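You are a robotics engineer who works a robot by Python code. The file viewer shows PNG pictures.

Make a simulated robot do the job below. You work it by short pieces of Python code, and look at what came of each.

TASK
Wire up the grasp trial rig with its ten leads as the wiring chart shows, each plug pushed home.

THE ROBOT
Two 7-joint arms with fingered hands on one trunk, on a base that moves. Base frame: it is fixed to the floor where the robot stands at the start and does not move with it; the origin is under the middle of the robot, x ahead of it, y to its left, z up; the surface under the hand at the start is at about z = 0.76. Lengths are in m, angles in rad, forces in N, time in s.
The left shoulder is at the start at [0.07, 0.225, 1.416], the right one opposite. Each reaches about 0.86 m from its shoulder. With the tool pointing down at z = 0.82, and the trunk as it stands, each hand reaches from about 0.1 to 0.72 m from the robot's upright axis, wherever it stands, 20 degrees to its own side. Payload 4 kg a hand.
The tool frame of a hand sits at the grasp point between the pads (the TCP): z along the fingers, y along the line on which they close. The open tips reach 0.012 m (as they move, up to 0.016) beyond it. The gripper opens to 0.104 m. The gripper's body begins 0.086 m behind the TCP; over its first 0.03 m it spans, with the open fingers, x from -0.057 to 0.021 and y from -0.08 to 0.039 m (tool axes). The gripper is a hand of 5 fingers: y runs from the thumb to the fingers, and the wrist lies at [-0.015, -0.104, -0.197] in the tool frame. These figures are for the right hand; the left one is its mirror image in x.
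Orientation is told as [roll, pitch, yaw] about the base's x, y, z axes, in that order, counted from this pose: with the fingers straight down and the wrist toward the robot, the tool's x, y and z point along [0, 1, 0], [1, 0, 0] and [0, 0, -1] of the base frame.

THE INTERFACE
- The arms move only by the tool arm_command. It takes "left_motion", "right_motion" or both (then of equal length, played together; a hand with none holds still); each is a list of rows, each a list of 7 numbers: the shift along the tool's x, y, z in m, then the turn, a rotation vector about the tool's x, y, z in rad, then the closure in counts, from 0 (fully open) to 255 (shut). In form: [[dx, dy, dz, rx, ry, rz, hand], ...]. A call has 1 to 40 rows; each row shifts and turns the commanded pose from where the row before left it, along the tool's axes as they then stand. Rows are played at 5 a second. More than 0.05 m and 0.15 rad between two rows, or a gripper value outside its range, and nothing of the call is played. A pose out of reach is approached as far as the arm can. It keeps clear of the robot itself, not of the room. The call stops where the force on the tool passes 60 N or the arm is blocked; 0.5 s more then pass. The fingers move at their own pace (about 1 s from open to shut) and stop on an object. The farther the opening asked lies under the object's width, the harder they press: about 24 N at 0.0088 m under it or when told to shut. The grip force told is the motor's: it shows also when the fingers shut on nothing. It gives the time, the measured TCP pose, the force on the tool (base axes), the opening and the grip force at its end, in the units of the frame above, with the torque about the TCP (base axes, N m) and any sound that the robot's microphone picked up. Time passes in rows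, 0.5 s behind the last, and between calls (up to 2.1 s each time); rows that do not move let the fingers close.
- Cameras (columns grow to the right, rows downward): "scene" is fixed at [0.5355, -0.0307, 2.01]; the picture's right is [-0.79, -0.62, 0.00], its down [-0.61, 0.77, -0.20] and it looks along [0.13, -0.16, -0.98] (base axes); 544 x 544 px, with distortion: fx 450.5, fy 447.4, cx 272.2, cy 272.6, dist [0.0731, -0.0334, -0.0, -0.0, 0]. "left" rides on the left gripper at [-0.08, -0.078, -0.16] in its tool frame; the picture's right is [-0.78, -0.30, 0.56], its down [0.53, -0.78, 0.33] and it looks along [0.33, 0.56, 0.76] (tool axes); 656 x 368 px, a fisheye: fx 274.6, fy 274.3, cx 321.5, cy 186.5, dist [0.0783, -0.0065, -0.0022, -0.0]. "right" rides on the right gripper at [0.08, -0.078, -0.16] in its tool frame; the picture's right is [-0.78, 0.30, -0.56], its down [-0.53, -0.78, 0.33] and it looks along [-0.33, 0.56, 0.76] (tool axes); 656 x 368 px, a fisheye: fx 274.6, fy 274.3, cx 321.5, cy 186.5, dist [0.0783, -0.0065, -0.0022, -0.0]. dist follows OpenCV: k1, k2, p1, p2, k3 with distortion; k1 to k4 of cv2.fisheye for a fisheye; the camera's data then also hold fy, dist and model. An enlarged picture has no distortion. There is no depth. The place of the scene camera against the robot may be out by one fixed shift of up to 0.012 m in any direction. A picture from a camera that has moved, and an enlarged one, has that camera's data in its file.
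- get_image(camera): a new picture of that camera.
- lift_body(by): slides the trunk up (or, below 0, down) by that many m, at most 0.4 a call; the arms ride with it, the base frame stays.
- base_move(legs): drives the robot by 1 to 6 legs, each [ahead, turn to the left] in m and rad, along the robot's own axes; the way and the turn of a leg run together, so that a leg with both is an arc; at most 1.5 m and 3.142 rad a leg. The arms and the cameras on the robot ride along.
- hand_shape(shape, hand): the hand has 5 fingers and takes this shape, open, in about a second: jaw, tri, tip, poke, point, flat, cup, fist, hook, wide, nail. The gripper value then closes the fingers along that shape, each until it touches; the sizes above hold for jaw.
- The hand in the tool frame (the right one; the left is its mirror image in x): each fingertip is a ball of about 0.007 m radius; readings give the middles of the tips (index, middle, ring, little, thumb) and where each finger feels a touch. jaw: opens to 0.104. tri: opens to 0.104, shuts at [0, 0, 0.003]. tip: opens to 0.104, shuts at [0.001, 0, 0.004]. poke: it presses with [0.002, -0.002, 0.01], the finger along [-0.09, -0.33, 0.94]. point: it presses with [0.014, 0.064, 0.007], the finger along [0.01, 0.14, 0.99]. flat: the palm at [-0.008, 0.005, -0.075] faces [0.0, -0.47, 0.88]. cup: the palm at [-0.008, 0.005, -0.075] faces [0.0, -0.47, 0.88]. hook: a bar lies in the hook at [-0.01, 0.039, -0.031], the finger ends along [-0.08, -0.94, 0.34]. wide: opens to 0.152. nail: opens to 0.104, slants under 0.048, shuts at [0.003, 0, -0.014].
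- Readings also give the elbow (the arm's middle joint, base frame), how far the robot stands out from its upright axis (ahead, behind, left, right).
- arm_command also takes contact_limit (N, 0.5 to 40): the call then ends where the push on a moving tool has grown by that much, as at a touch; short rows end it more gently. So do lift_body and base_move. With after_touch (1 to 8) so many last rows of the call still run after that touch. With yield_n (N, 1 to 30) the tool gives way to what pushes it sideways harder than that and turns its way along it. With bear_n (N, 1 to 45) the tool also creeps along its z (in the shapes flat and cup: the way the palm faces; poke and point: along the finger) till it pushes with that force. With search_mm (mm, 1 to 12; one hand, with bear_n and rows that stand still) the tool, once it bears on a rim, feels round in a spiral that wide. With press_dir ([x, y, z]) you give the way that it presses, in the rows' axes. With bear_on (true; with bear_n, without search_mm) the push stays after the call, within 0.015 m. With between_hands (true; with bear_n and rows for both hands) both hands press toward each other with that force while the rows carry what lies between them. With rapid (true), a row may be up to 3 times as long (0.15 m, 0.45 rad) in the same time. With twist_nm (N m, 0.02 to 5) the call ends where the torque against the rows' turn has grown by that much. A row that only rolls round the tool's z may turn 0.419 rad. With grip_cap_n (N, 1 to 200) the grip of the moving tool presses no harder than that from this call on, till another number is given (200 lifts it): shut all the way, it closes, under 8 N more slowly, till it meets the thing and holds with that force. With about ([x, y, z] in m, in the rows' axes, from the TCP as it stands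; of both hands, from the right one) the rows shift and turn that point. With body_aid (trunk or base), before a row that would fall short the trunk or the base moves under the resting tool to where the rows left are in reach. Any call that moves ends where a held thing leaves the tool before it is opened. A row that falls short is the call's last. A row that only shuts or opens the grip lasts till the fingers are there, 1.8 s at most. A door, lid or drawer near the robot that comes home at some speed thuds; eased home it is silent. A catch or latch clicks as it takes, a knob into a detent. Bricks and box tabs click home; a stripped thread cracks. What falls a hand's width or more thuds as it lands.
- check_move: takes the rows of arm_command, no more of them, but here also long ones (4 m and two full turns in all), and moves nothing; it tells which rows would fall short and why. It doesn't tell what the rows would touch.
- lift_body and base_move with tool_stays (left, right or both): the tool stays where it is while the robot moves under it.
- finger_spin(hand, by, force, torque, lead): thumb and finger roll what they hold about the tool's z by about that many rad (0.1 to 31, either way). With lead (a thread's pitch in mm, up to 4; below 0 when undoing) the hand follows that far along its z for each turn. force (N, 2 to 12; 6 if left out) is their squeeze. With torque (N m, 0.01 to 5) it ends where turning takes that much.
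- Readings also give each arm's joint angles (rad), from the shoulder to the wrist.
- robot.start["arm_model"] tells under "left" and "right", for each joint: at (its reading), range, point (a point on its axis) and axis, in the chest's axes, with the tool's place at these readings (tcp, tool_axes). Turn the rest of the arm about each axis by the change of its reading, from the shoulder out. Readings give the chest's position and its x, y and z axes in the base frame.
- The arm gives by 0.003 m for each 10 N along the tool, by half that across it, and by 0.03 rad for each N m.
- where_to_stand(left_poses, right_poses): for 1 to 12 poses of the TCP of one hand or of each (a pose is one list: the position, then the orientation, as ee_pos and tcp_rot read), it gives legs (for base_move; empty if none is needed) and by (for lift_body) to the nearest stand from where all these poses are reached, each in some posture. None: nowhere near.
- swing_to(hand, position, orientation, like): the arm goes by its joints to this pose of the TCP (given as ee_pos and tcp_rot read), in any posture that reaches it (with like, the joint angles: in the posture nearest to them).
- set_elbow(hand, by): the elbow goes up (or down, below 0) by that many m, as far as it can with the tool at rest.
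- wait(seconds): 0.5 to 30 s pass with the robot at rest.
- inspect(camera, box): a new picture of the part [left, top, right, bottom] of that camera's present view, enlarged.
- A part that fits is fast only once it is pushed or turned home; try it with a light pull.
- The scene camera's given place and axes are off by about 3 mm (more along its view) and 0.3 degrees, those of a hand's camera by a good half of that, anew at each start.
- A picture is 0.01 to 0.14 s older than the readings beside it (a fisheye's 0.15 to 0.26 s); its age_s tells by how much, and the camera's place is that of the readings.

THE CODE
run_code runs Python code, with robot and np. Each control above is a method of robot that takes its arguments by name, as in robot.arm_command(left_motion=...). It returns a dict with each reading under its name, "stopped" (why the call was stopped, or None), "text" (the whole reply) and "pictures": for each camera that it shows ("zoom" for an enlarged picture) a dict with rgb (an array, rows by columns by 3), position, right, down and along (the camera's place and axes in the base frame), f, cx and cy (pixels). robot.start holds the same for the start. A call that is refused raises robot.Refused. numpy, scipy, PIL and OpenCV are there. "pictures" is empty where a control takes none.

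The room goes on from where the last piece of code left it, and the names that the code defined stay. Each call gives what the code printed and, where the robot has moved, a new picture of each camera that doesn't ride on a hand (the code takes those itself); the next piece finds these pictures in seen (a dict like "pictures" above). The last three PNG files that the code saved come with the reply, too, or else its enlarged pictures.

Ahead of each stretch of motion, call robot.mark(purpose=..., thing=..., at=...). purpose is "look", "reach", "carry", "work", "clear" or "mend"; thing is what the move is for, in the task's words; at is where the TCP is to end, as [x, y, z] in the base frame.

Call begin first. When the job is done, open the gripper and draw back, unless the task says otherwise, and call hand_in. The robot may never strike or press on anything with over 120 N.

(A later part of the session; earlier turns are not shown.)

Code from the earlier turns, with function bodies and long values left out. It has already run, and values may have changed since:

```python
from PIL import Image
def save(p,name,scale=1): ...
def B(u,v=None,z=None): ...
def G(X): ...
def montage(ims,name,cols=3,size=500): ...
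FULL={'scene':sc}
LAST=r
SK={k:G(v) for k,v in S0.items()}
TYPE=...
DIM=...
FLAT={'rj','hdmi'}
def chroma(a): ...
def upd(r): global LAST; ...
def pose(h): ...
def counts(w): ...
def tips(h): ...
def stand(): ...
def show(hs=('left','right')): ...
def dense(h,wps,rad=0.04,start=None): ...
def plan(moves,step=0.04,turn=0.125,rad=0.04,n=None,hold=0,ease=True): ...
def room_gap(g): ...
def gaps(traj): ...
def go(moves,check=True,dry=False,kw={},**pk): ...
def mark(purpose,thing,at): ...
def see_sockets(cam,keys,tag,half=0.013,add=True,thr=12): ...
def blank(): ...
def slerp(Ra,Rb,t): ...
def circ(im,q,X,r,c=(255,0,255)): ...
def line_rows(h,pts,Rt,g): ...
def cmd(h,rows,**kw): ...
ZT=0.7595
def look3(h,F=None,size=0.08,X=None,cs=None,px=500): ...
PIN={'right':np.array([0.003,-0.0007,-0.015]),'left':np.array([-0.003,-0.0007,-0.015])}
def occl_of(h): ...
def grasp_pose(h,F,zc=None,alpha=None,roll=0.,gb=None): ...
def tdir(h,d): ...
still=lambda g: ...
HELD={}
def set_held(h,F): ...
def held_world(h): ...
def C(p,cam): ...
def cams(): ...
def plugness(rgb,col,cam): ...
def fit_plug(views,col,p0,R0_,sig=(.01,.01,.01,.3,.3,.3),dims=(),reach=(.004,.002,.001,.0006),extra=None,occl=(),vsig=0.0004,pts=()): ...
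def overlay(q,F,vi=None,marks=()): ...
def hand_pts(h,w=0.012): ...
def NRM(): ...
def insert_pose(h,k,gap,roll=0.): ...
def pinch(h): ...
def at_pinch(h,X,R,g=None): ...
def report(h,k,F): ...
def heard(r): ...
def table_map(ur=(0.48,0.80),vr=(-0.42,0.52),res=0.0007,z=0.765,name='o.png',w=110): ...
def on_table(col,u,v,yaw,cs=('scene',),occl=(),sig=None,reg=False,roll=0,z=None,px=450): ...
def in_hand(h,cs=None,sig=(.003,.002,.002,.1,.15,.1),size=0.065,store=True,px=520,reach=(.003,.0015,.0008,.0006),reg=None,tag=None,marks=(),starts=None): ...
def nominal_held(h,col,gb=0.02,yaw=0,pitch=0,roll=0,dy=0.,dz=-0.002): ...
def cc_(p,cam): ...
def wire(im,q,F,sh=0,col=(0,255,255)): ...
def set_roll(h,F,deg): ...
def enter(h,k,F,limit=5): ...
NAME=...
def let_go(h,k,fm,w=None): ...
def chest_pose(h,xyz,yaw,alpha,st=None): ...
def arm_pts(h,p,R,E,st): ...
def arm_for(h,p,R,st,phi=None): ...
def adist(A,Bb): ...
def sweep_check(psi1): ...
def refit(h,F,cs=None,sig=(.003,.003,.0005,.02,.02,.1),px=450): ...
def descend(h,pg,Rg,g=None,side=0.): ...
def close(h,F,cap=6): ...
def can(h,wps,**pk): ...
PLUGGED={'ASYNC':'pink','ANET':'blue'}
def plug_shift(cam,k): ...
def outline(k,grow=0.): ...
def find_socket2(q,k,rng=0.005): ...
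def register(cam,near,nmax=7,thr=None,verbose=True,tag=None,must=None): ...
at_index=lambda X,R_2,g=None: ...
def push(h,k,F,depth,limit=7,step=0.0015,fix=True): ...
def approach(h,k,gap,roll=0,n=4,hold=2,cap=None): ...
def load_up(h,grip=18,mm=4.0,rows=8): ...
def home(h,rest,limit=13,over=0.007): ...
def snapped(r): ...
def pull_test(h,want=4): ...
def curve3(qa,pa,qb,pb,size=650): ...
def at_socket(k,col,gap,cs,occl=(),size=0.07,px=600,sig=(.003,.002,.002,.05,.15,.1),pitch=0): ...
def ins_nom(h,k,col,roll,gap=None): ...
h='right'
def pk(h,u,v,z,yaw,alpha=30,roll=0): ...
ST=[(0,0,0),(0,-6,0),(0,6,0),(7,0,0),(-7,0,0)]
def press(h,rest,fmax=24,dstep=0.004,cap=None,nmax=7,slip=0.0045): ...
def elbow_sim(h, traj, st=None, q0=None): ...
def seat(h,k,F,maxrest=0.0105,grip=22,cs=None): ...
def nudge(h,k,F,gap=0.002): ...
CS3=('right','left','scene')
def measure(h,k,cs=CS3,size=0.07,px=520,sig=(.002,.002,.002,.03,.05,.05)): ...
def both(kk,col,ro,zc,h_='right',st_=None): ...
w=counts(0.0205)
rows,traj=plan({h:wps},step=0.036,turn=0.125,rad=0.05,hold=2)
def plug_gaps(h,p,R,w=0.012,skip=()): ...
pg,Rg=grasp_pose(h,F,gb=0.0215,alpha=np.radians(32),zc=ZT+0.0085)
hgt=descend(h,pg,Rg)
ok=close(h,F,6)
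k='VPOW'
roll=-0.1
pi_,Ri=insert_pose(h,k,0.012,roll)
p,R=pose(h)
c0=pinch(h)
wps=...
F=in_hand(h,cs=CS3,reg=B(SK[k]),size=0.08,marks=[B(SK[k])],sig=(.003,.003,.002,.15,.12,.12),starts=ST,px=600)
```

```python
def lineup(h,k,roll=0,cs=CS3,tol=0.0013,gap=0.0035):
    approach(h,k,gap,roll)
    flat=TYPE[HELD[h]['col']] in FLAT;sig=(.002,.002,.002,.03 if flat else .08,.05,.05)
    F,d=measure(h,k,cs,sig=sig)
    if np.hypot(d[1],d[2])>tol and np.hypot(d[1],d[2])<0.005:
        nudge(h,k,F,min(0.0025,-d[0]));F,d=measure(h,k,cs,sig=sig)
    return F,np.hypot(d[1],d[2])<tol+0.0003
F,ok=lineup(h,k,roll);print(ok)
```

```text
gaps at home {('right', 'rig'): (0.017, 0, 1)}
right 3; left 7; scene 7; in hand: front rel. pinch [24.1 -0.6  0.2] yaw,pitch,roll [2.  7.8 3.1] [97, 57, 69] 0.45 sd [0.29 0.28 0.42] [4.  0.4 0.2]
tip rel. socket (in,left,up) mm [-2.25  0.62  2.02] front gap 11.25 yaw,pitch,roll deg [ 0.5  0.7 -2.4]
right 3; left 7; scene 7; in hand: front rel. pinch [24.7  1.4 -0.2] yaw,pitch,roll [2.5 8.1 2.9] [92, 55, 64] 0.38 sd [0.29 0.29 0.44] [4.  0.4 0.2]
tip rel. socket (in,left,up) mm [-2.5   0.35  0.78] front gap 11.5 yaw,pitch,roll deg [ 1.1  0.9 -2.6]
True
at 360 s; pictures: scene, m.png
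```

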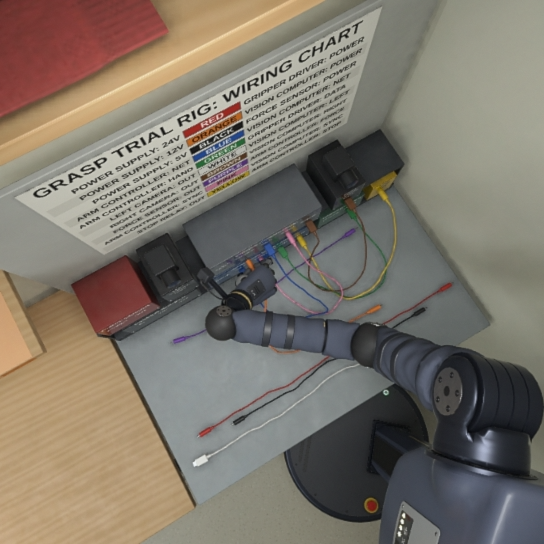

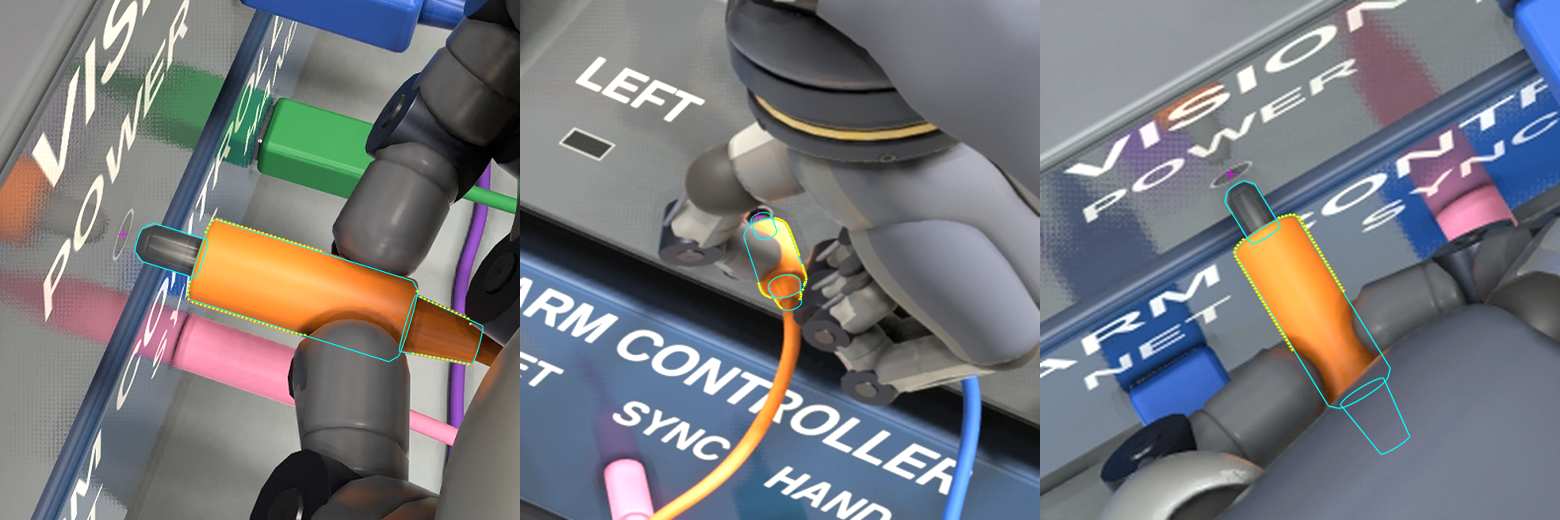

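```python
sn=seat(h,k,F,maxrest=0.0072,grip=18,cs=CS3)
```

```text
moved 5.6 mm; []
front gap now about 5.9 F [-1.7 -1.2  0.5] True
load: moved 1.9 F [-3.  -0.3 -1.1] gf 18.0 []
home: moved 7.2 of 4.0 F [-11.1  -0.1   0.2] gf 17.7 ['heard: snap'] stopped False
snap True
at 366 s; pictures: scene, m.png
```

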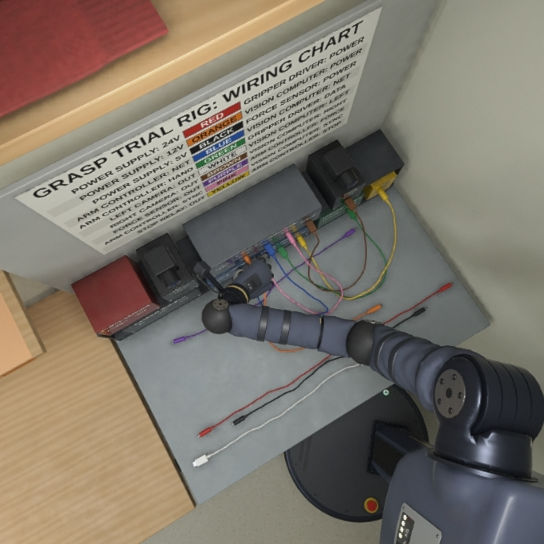

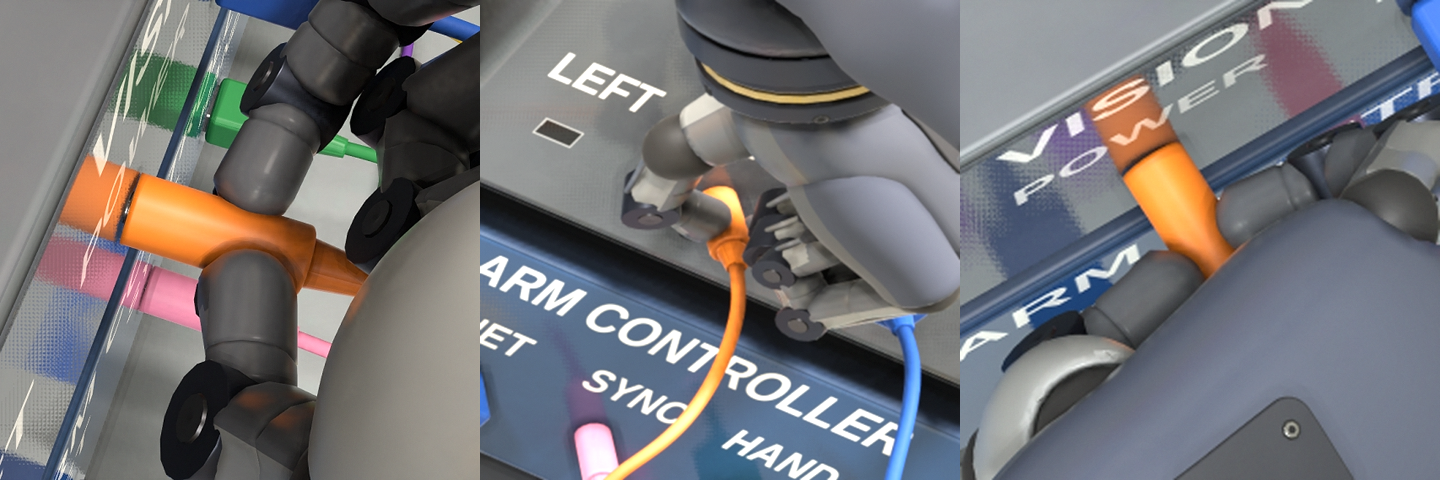

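```python
fm=pull_test(h,4)
assert fm>1.5
let_go(h,k,fm);PLUGGED[k]='orange'
cams();Fs=at_socket(k,'orange',0.0,('right','scene'),occl_of(h),sig=(.003,.002,.002,.03,.1,.1),px=400);a=Image.open('m.png').copy()
F=on_table('purple',0.7002,0.3737,76.7,('scene',))
pg,Rg=grasp_pose(h,F,gb=0.022,alpha=np.radians(32));w=counts(0.0205)
p,R=pose(h);c0=pinch(h)
wps=[at_pinch(h,c0+B(-0.018,0.002,0.028),R),pk(h,0.685,0.20,0.945,25),pk(h,0.675,0.32,0.865,68)+(w,),(pg+B(-0.004,0,0.06),Rg,w),(pg+[0,0,0.03],Rg,w)]
mark('reach','purple lead, left plug',pg)
go({h:wps},step=0.03,turn=0.125,rad=0.04,hold=2);show((h,));print(gaps({h:[(pg,Rg,w)]}))
F=refit(h,F,sig=(.005,.005,.0005,.02,.02,.1));montage([np.array(a)[:,:400],np.array(a)[:,400:]]+F['ims'],'m.png',3,400)
table_map(ur=(0.33,0.80),vr=(-0.42,0.52))
```

```text
pull 1.8 N; hand back 3.5 mm []
[130, 92] 0.37
tip rel. socket (in,left,up) mm [8.7  0.3  1.75] front gap 0.26 yaw,pitch,roll deg [-0.2  5.2  0.1]
purple [0.6994 0.3741 0.7652] yaw,pitch,roll [78.3 -0.1  0. ] [146] 0.16
rows 18 | every row is in reach
right fingertips at the last pose, as now bent (base frame): [[0.79, 0.055, 0.797], [0.757, 0.045, 0.82], [0.745, 0.03, 0.819], [0.736, 0.021, 0.818], [0.76, 0.075, 0.798]] | {('right', 'rig'): (0.0186, 15, 3)}
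t 372.3 stopped: None stand [0.123 0.05  0.856 1.382] {'left_mean force': [0.28, 0.07, -0.52], 'right_mean force': [-0.06, 0.3, -0.34]}
  right tcp [0.694  0.3598 0.7812] F [0.3 0.3 0.5] w 0.0216 gf 0.2 elbow [0.464 0.01  1.081] q [0.335, 0.215, -0.588, 0.963, -0.511, -0.747, 2.166]
{('right', 'table'): (0.001, 0, 0), ('right', 'rig'): (0.0186, 0, 3)}
purple [0.6998 0.3747 0.7655] yaw,pitch,roll [78.5  0.8  0.1] [111] 0.3
at 372 s; pictures: scene, m.png, o.png
```

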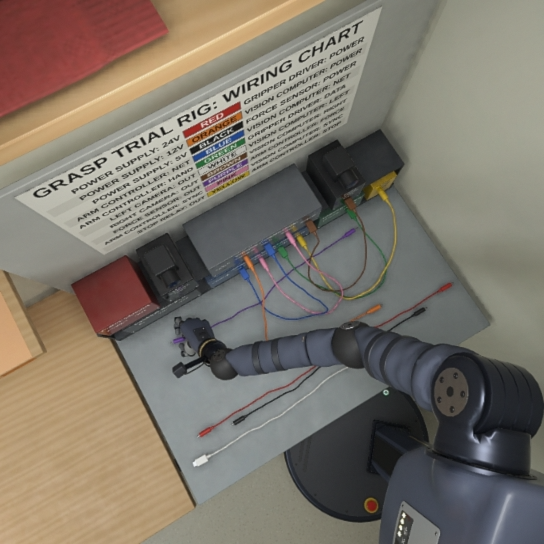

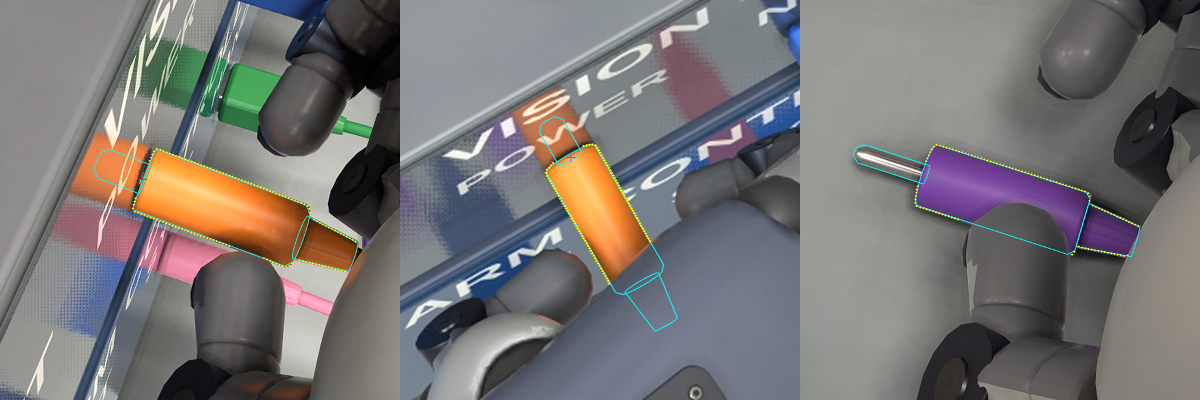

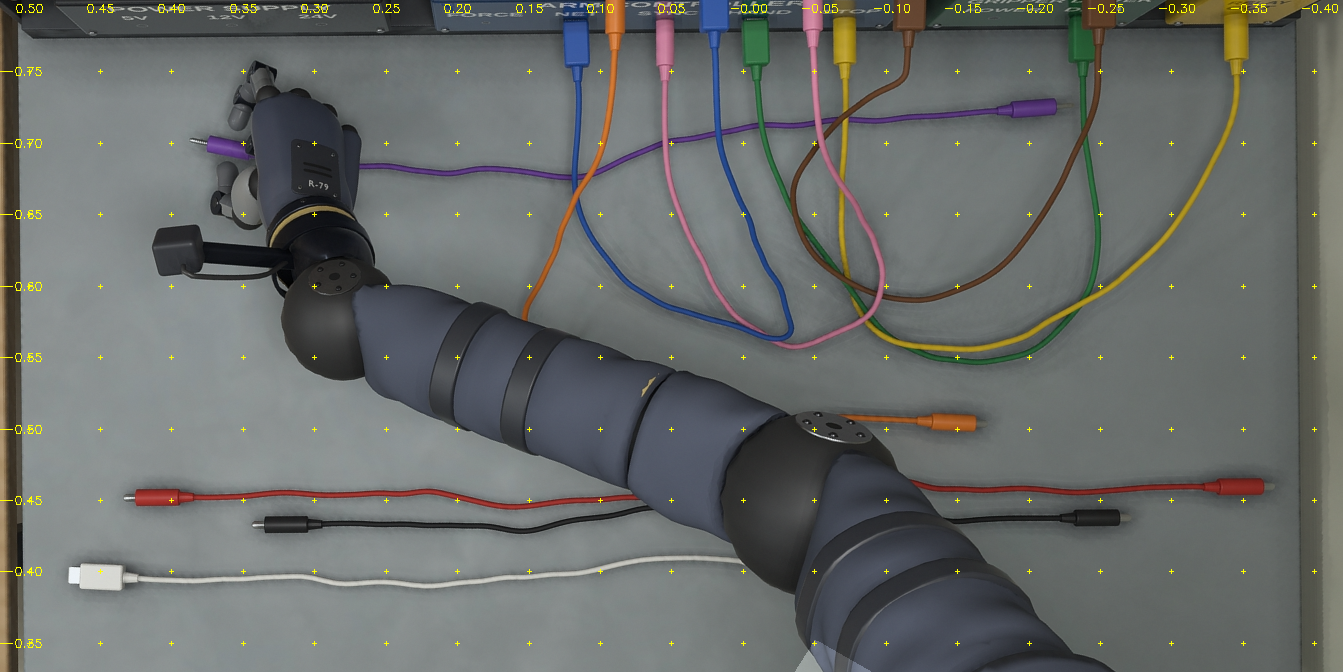

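```python
pg,Rg=grasp_pose(h,F,gb=0.0215,alpha=np.radians(32),zc=ZT+0.0085)
hgt=descend(h,pg,Rg)
assert hgt<0.0115
ok=close(h,F,7);print(ok)
F2=in_hand(h,cs=CS3,sig=(.003,.003,.002,.07,.1,.1),px=450)
k='FOUT';p,R=pose(h);c0=pinch(h)
wa=[at_pinch(h,c0+B(0,0.003,0.026),R,255),pk(h,0.682,0.49,0.845,88,42),pk(h,0.635,0.575,0.97,97,56),pk(h,0.545,0.605,1.09,108,68),pk(h,0.47,0.59,1.15,115,72)]
rows,traj=go({h:wa},step=0.02,turn=0.10,rad=0.05,hold=2,dry=True)
print(adist(arm_for(h,*wa[-1][:2],stand())[0],arm_pts('left',*pose('left'),np.array(LAST['left_elbow']),stand())))
```

```text
down: tips above table [7.3 9. ] F [0.2 1.1 0.9] False [[-0.0033, 0.0213, -0.0084], None, None, None, [-0.0014, -0.0202, -0.0067]]
closed: sep 22.8 gf 6.8 [[0.0036, 0.0099, -0.014], [0.0026, -0.0129, -0.0166]] [[0.0022, 0.0061, -0.0111], None, [-0.0335, 0.0242, -0.0279], None, [0.001, -0.0094, -0.0117]]
True
in hand: front rel. pinch [22.8 -2.5 -1.2] yaw,pitch,roll [-1.6  2.8  0.1] [103, 83, 92] 0.32 sd [0.24 0.34 0.5 ] [3.  0.3 0.1]
rows 34 | every row is in reach
right fingertips at the last pose, as now bent (base frame): [[0.67, 0.368, 1.152], [0.658, 0.332, 1.151], [0.655, 0.319, 1.137], [0.655, 0.309, 1.129], [0.647, 0.365, 1.151]] | {('right', 'table'): (0.0077, 0, 1), ('right', 'rig'): (0.0246, 0, 3)}
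0.23758657212669942
at 376 s; pictures: scene, m.png
```

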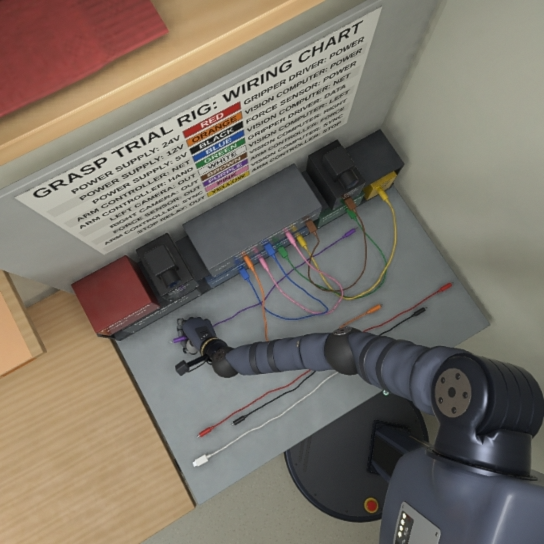

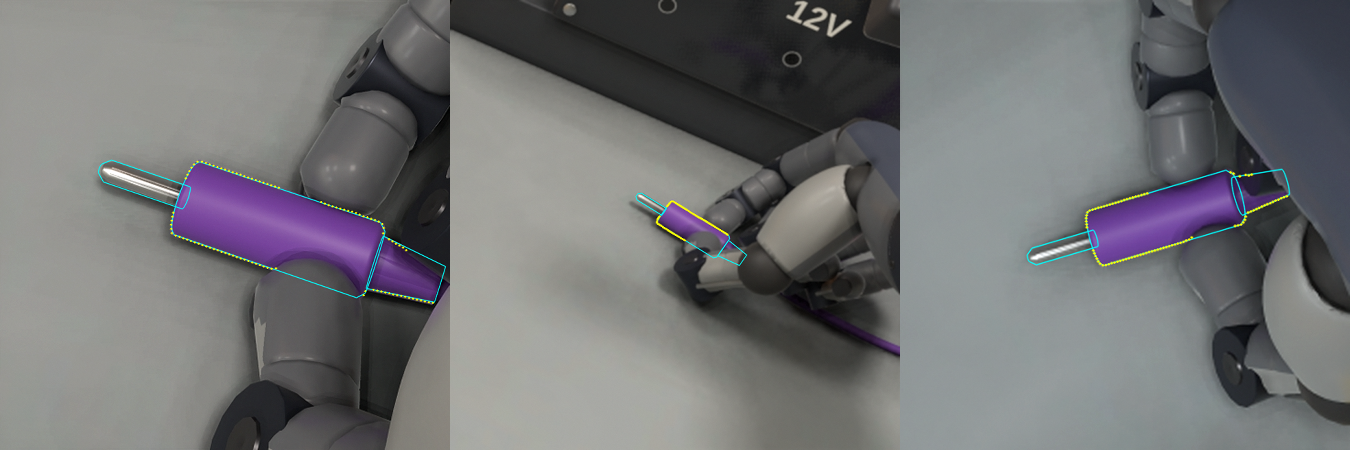

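```python
mark('carry','purple lead, left plug to '+NAME[k],B(0.73,0.38,0.91))
go({h:wa},step=0.02,turn=0.10,rad=0.05,hold=2,check=False);show((h,))
cams();table_map(ur=(0.40,0.80),vr=(-0.2,0.62));save(FULL['left'],'l.png',1.5)
```

```text
t 383.1 stopped: None stand [0.123 0.049 0.856 1.382] {'left_mean force': [-0.28, 0.01, 0.11], 'right_mean force': [0.21, -0.19, -0.59], 'right_touch': [[0.0028, 0.0058, -0.0114], None, None, None, [0.0018, -0.0071, -0.0128]]}
  right tcp [0.4673 0.6011 1.1451] F [-1.3  0.5 -0.7] w 0.0074 gf 3.0 elbow [0.488 0.085 1.114] q [0.581, 0.127, -0.812, 1.569, -0.089, -0.663, 1.976]
at 383 s; pictures: scene, o.png, l.png
```

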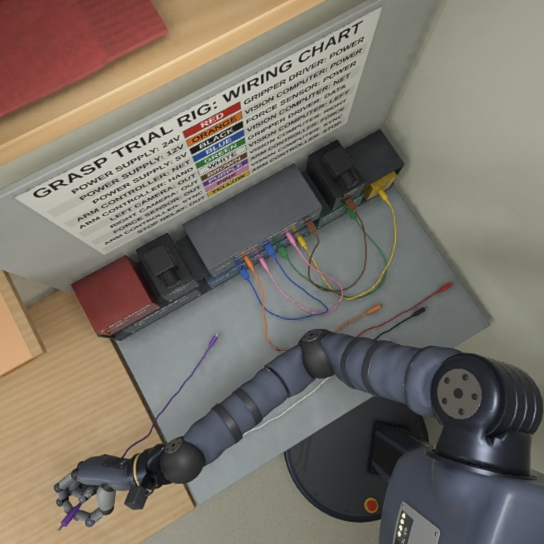

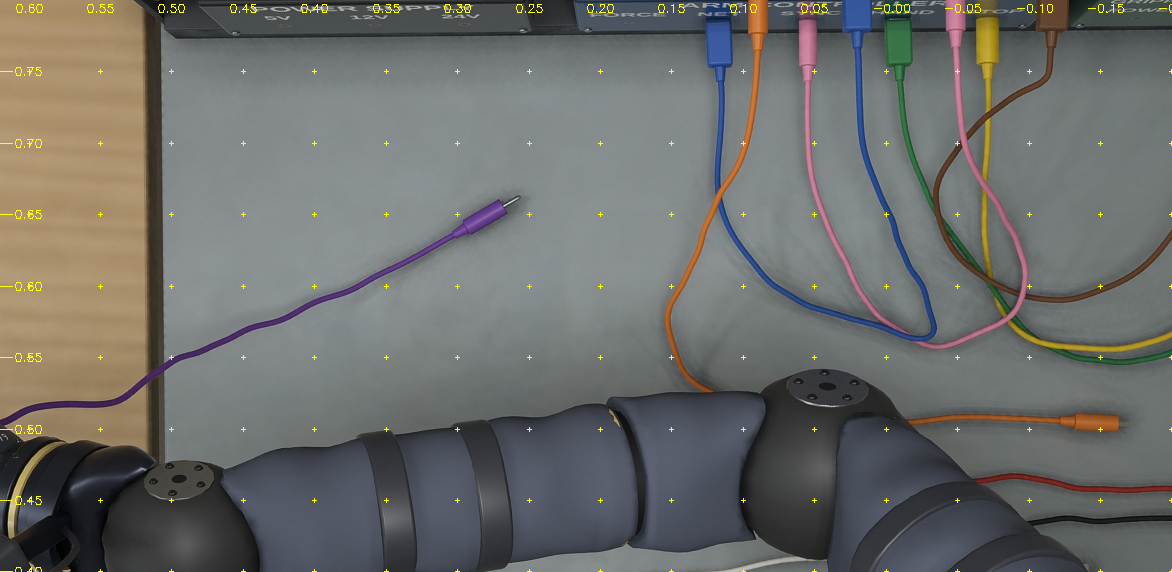

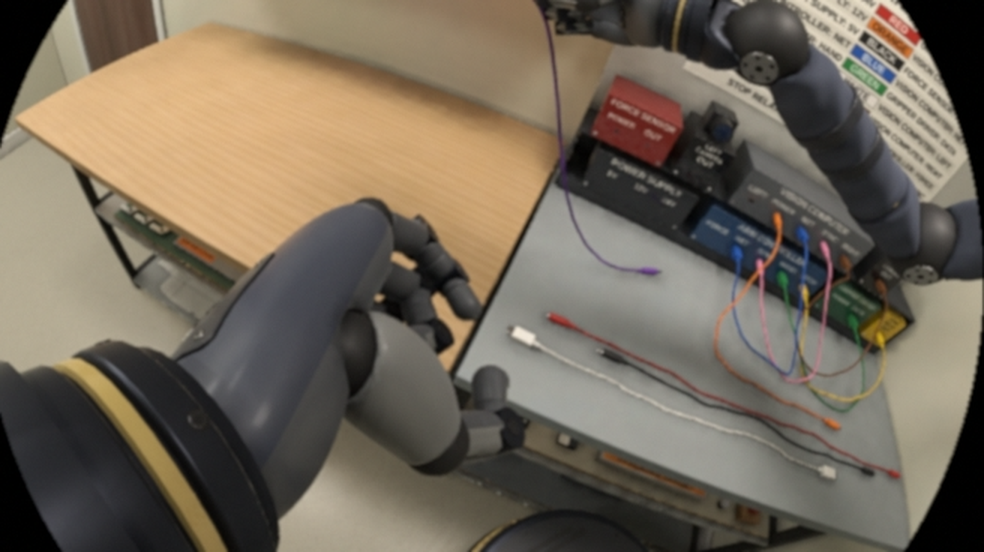

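```python
roll=0.5
nominal_held(h,'purple',0.0235,-1,7,0,dy=-0.001,dz=-0.002)
pi_,Ri=insert_pose(h,k,0.012,roll);ci=pi_+Ri@PIN[h]
print(gaps({h:[insert_pose(h,k,-0.014,roll)+(225,)]}),both(k,'purple',roll,1.38))
wb=[pk(h,0.515,0.55,1.05,78,54,0.1),pk(h,0.59,0.47,0.965,40,38,0.3),pk(h,0.675,0.395,0.932,7,30,0.5),(pi_,Ri)]
go({h:wb},step=0.022,turn=0.11,rad=0.04,hold=2);show((h,))
F=in_hand(h,cs=CS3,reg=B(SK[k]),size=0.08,marks=[B(SK[k])],sig=(.003,.003,.002,.15,.15,.15),starts=ST+[(0,12,0)],px=600)
report(h,k,F)
```

```text
{('right', 'rig'): (0.0153, 0, 2)} 0.26
rows 25 | every row is in reach
right fingertips at the last pose, as now bent (base frame): [[0.81, 0.072, 0.917], [0.78, 0.078, 0.951], [0.765, 0.088, 0.95], [0.754, 0.093, 0.95], [0.814, 0.09, 0.93]] | {}
t 388.2 stopped: None stand [0.123 0.049 0.856 1.382] {'left_mean force': [0.1, 0.26, 0.14], 'right_mean force': [0.23, -0.05, 0.04], 'right_touch': [[0.0035, 0.0051, -0.0119], None, None, None, [0.0014, -0.006, -0.0134]]}
  right tcp [0.7259 0.3877 0.9111] F [ 0.6 -0.5 -0.1] w 0.0075 gf 2.6 elbow [0.487 0.115 1.134] q [0.658, 0.044, -0.401, 0.942, -0.168, -1.55, 2.971]
right 7; left 7; scene 7; in hand: front rel. pinch [23.3 -1.   0.6] yaw,pitch,roll [ 1.  13.3  0.8] [91, 46, 60] 0.36 sd [0.3  0.3  0.41] [6.4 0.5 0.4]
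tip rel. socket (in,left,up) mm [-11.81   2.12  -0.01] front gap 25.71 yaw,pitch,roll deg [-1.   6.7 30.2]
at 388 s; pictures: scene, m.png
```

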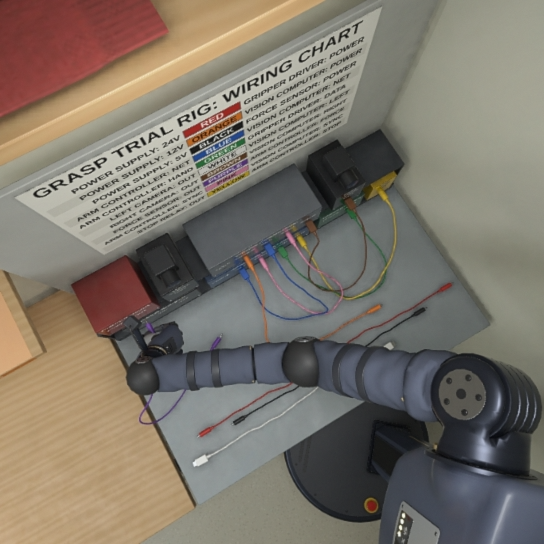

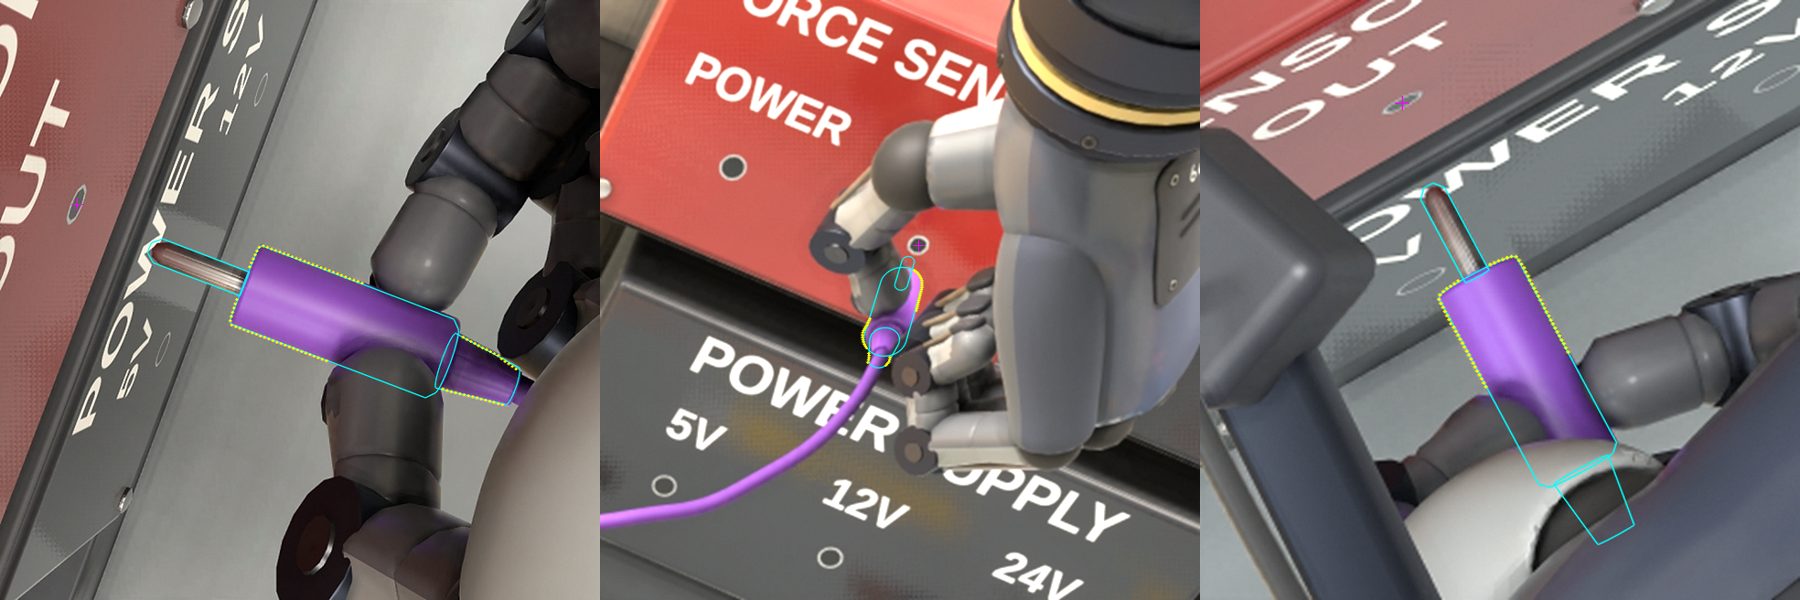

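```python
F,ok=lineup(h,k,roll,tol=0.0011);print(ok);show((h,))
if ok:
    a=F['ims'];sn=seat(h,k,F,maxrest=0.0115,grip=18,cs=CS3);b=np.array(Image.open('m.png').convert('RGB'))
    montage(a+[b[:,i*480:(i+1)*480] for i in range(3)],'m.png',3,420)
```

```text
gaps at home {('right', 'rig'): (0.0151, 0, 2)}
right 4; left 6; scene 7; in hand: front rel. pinch [23.3 -0.1  1. ] yaw,pitch,roll [ 0.3 12.2  1.9] [94, 36, 57] 0.27 sd [0.29 0.28 0.38] [4.1 0.4 0.2]
tip rel. socket (in,left,up) mm [-3.55 -1.37 -0.68] front gap 17.54 yaw,pitch,roll deg [-0.6 -1.6 30.5]
right 3; left 6; scene 7; in hand: front rel. pinch [23.3 -0.7  0.7] yaw,pitch,roll [ 0.1 12.1  2.2] [92, 36, 57] 0.28 sd [0.3  0.28 0.39] [4.2 0.4 0.2]
tip rel. socket (in,left,up) mm [-2.53  0.43  0.36] front gap 16.52 yaw,pitch,roll deg [-0.7 -1.5 30.8]
True
t 390.5 stopped: None stand [0.123 0.049 0.856 1.382] {'left_mean force': [-0.48, 0.07, -0.27], 'right_mean force': [-0.2, 0.5, -0.3], 'right_touch': [[0.0037, 0.0049, -0.0126], None, None, None, [0.001, -0.0065, -0.0128]]}
  right tcp [0.7339 0.3855 0.9155] F [ 0.8 -0.  -0.1] w 0.0075 gf 3.3 elbow [0.499 0.124 1.146] q [0.721, 0.052, -0.34, 0.874, -0.08, -1.581, 2.871]
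moved 12.4 mm; []
front gap now about 4.1 F [-0.7  0.9 -0.5] True
load: moved 1.7 F [-4.2  0.3 -0.5] gf 18.3 []
home: moved 7.9 of 2.4 F [-7.8  0.9  0.8] gf 17.7 ['heard: snap'] stopped False
snap True
at 397 s; pictures: scene, m.png
```

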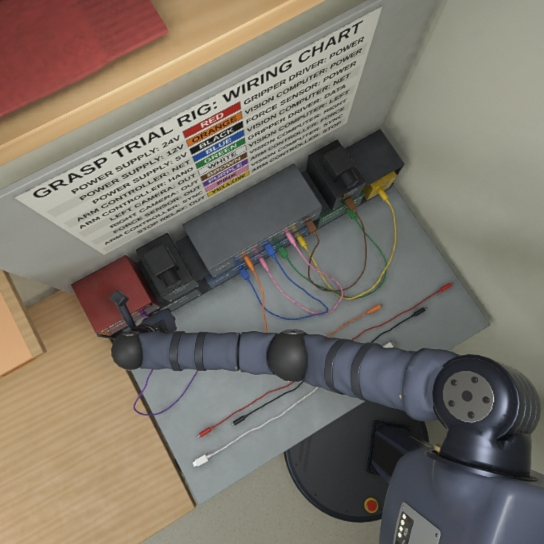

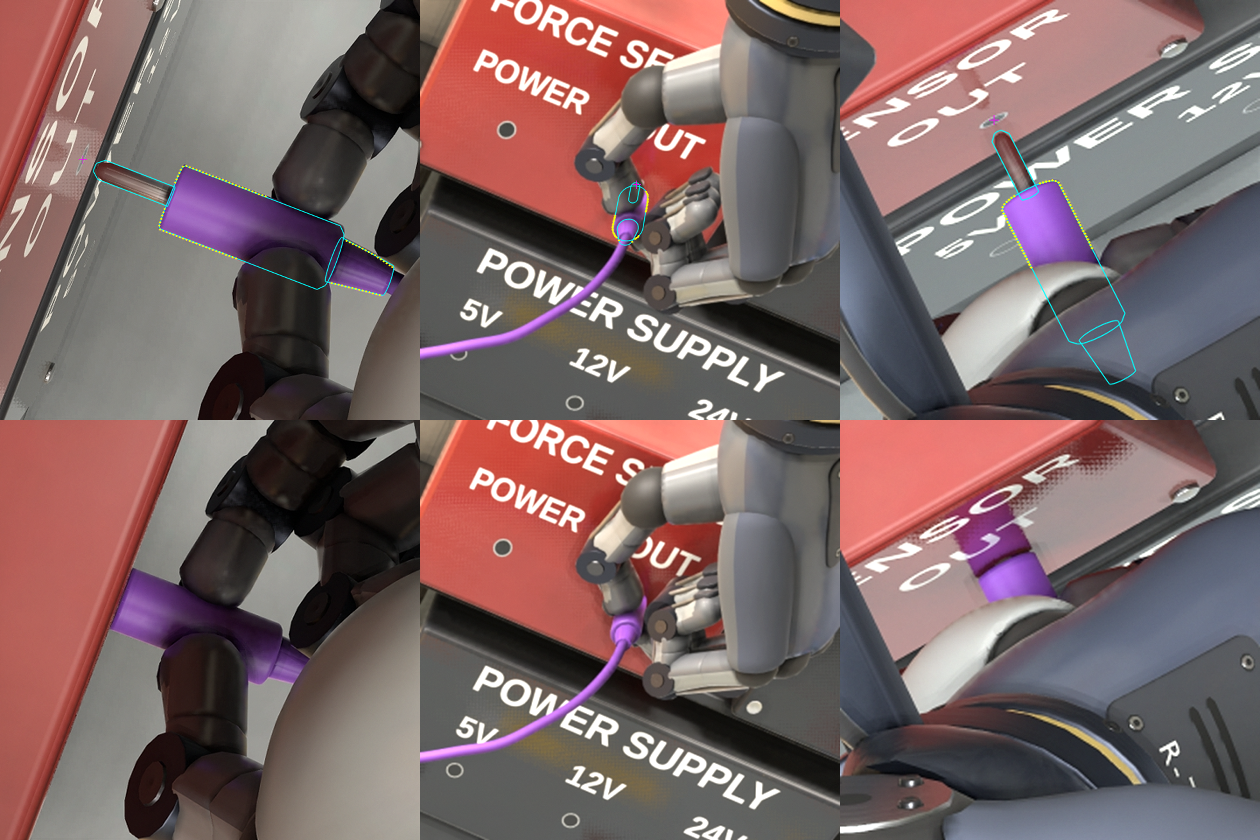

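```python
fm=pull_test(h,5)
assert fm>1.5
let_go(h,k,fm);PLUGGED[k]='purple'
cams();F=on_table('white',0.397,0.464,90,('scene',));a=F['ims']
pg,Rg=grasp_pose(h,F,gb=0.0215,alpha=np.radians(30));w=counts(0.027)
p,R=pose(h);c0=pinch(h)
wps=[at_pinch(h,c0+B(-0.02,-0.012,0.026),R),pk(h,0.63,0.38,0.955,25,30,0.3),pk(h,0.47,0.42,0.91,75)+(w,),(pg+B(0.004,0,0.065),Rg,w),(pg+[0,0,0.03],Rg,w)]
print(adist(arm_for(h,pg,Rg,stand())[0],arm_pts('left',*pose('left'),np.array(LAST['left_elbow']),stand())))
rows,traj=go({h:wps},step=0.032,turn=0.125,rad=0.04,hold=2,dry=True)
```

```text
pull 2.3 N; hand back 1.7 mm []
white [0.3974 0.4632 0.7652] yaw,pitch,roll [87.2  0.3  1.8] [151] 0.31
0.1711583939605226
rows 20 | every row is in reach
right fingertips at the last pose, as now bent (base frame): [[0.548, 0.251, 0.796], [0.518, 0.231, 0.828], [0.508, 0.215, 0.825], [0.502, 0.203, 0.825], [0.516, 0.266, 0.796]] | {('right', 'rig'): (0.0188, 0, 1)}
at 399 s; pictures: scene, m.png
```

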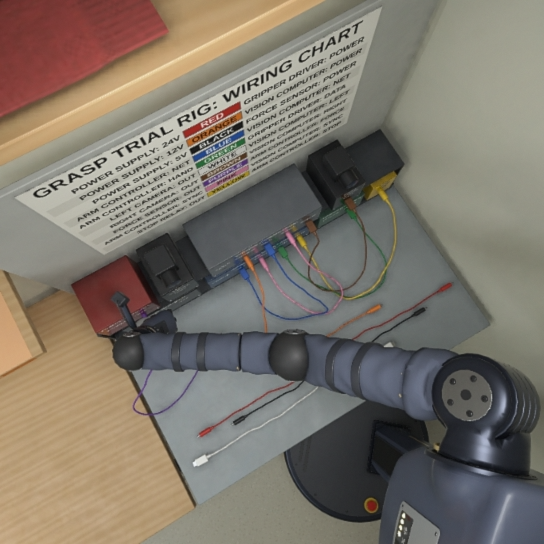

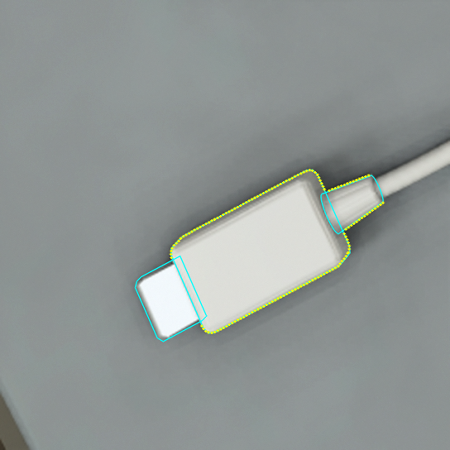

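```python
mark('reach','white lead, left plug',pg)
go({h:wps},step=0.032,turn=0.125,rad=0.04,hold=2,check=False);show((h,))
F=refit(h,F,sig=(.005,.005,.0005,.02,.02,.1))
table_map(ur=(0.33,0.80),vr=(-0.42,0.56))
```

```text
t 402.8 stopped: None stand [0.122 0.05  0.856 1.381] {'left_mean force': [-0.05, 0.17, -0.04], 'right_mean force': [0.42, -0.08, -0.47]}
  right tcp [0.3975 0.4443 0.7827] F [0.3 0.1 0.4] w 0.0255 gf 0.1 elbow [0.398 0.082 1.081] q [0.414, -0.054, -1.346, 0.993, -0.442, -1.232, 2.564]
white [0.3982 0.4642 0.7649] yaw,pitch,roll [87.1 -0.5 -1. ] [114] 0.4
at 403 s; pictures: scene, m.png, o.png
```

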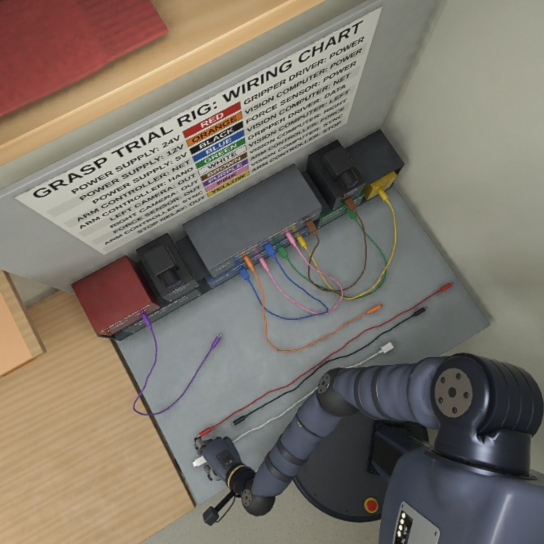

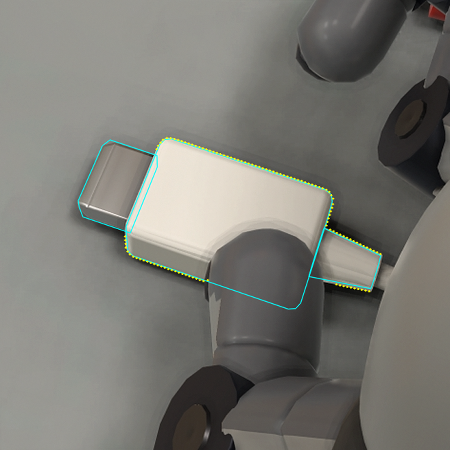

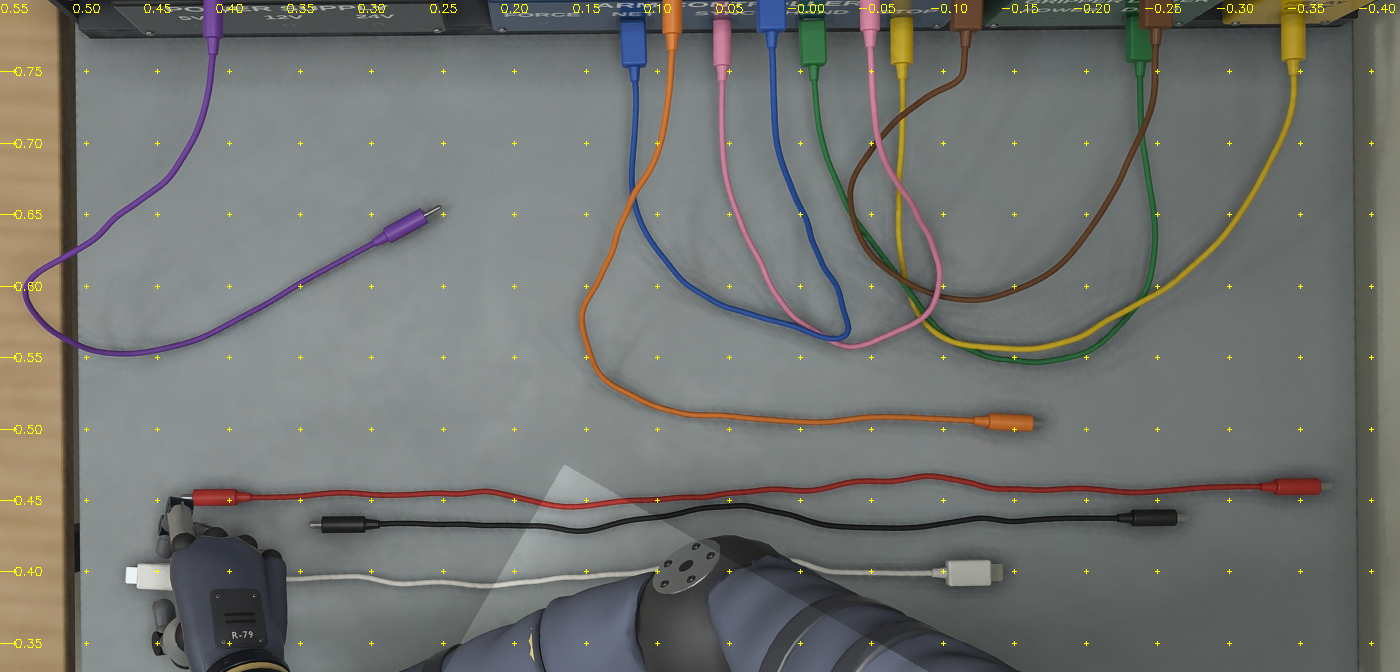

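```python
pg,Rg=grasp_pose(h,F,gb=0.0215,alpha=np.radians(30.5),zc=ZT+0.0085)
hgt=descend(h,pg,Rg)
assert hgt<0.0115
ok=close(h,F,9);print(ok);assert ok
F2=in_hand(h,cs=CS3,sig=(.003,.003,.002,.07,.1,.1),px=450);a=F2['ims']
k='VLEFT'
nominal_held(h,'white',0.0235,0,6.5,1,dy=-0.001,dz=-0.0015)
pi_,Ri=insert_pose(h,k,0.012);p,R=pose(h);c0=pinch(h)
x=insert_pose(h,k,-0.0093);print(plug_gaps(h,*x,w=0.018),gaps({h:[x+(225,)]}))
wps=[at_pinch(h,c0+B(0,-0.002,0.026),R,255),pk(h,0.45,0.38,0.885,78),pk(h,0.57,0.27,0.94,42),pk(h,0.675,0.18,0.935,6),(pi_,Ri)]
rows,traj=go({h:wps},step=0.024,turn=0.10,rad=0.04,hold=2,dry=True)
```

```text
down: tips above table [8.2 9.9] F [-0.9  0.1  0.2] True [[-0.0014, 0.0144, -0.0065], None, None, None, None]
closed: sep 28.8 gf 6.3 [[0.0026, 0.0126, -0.0137], [0.0039, -0.0162, -0.0157]] [[0.001, 0.0089, -0.0105], None, None, None, [0.0007, -0.0104, -0.0126]]
True
in hand: front rel. pinch [20.3  0.1 -2.2] yaw,pitch,roll [-1.1  3.6 -0.2] [124, 97, 52] 0.35 sd [0.24 0.28 0.52] [1.1 0.4 0.2]
{'VPOW': (0.01, 23)} {('right', 'rig'): (0.0159, 0, 2)}
rows 26 | every row is in reach
right fingertips at the last pose, as now bent (base frame): [[0.73, -0.14, 0.922], [0.711, -0.115, 0.947], [0.695, -0.104, 0.947], [0.684, -0.099, 0.947], [0.74, -0.113, 0.923]] | {('right', 'table'): (0.0098, 0, 1)}
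at 406 s; pictures: scene, m.png
```

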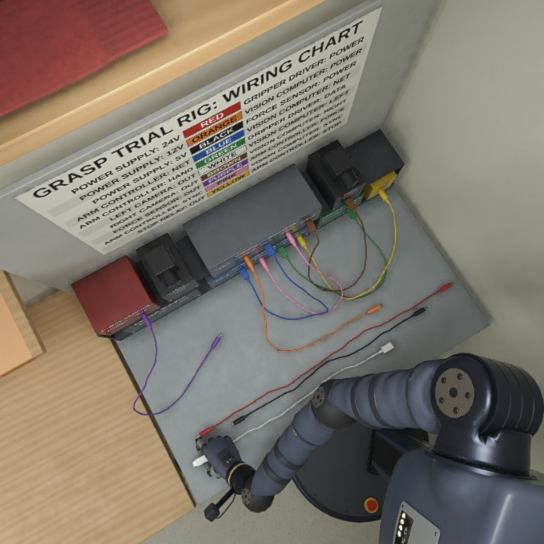

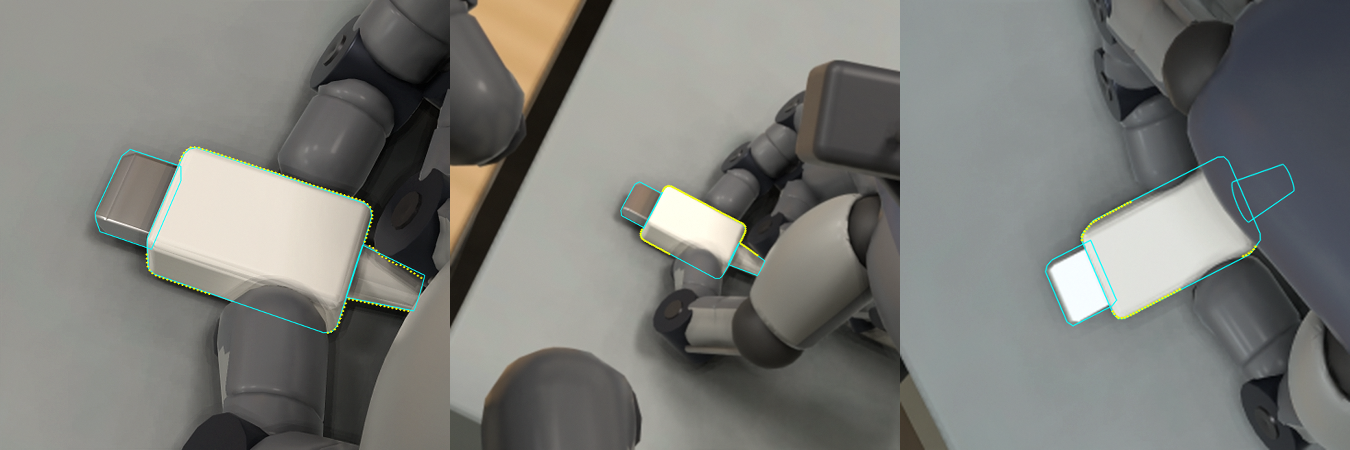

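```python
nominal_held(h,'white',0.022,0,6.5,1,dy=-0.001,dz=-0.0025)
pi_,Ri=insert_pose(h,k,0.012);wps[-1]=(pi_,Ri)
mark('carry','white lead, left plug to '+NAME[k],pi_)
go({h:wps},step=0.024,turn=0.10,rad=0.04,hold=2,check=False);show((h,))
F=in_hand(h,cs=CS3,reg=B(SK[k]),size=0.08,marks=[B(SK[k])],sig=(.003,.003,.002,.05,.12,.12),starts=ST,px=600)
report(h,k,F)
```

```text
t 411.9 stopped: None stand [0.123 0.05  0.856 1.381] {'left_mean force': [0.06, -0.23, 0.36], 'right_mean force': [-0.11, 0.03, 0.08], 'right_touch': [[0.0024, 0.0078, -0.0125], None, None, None, [0.0019, -0.0101, -0.0139]]}
  right tcp [0.7335 0.1565 0.9098] F [0.2 0.3 0.2] w 0.0125 gf 3.8 elbow [ 0.465 -0.003  1.08 ] q [0.305, 0.218, -0.243, 1.368, -0.478, -1.946, 2.604]
right 2; left 7; scene 7; in hand: front rel. pinch [22.5  0.3 -0.9] yaw,pitch,roll [-0.6  8.7  1.9] [100, 53, 59] 0.49 sd [0.32 0.28 0.42] [0.8 0.5 0.2]
tip rel. socket (in,left,up) mm [-12.15  -1.97  -2.43] front gap 21.44 yaw,pitch,roll deg [-0.8  2.2  1.1]
at 412 s; pictures: scene, m.png
```

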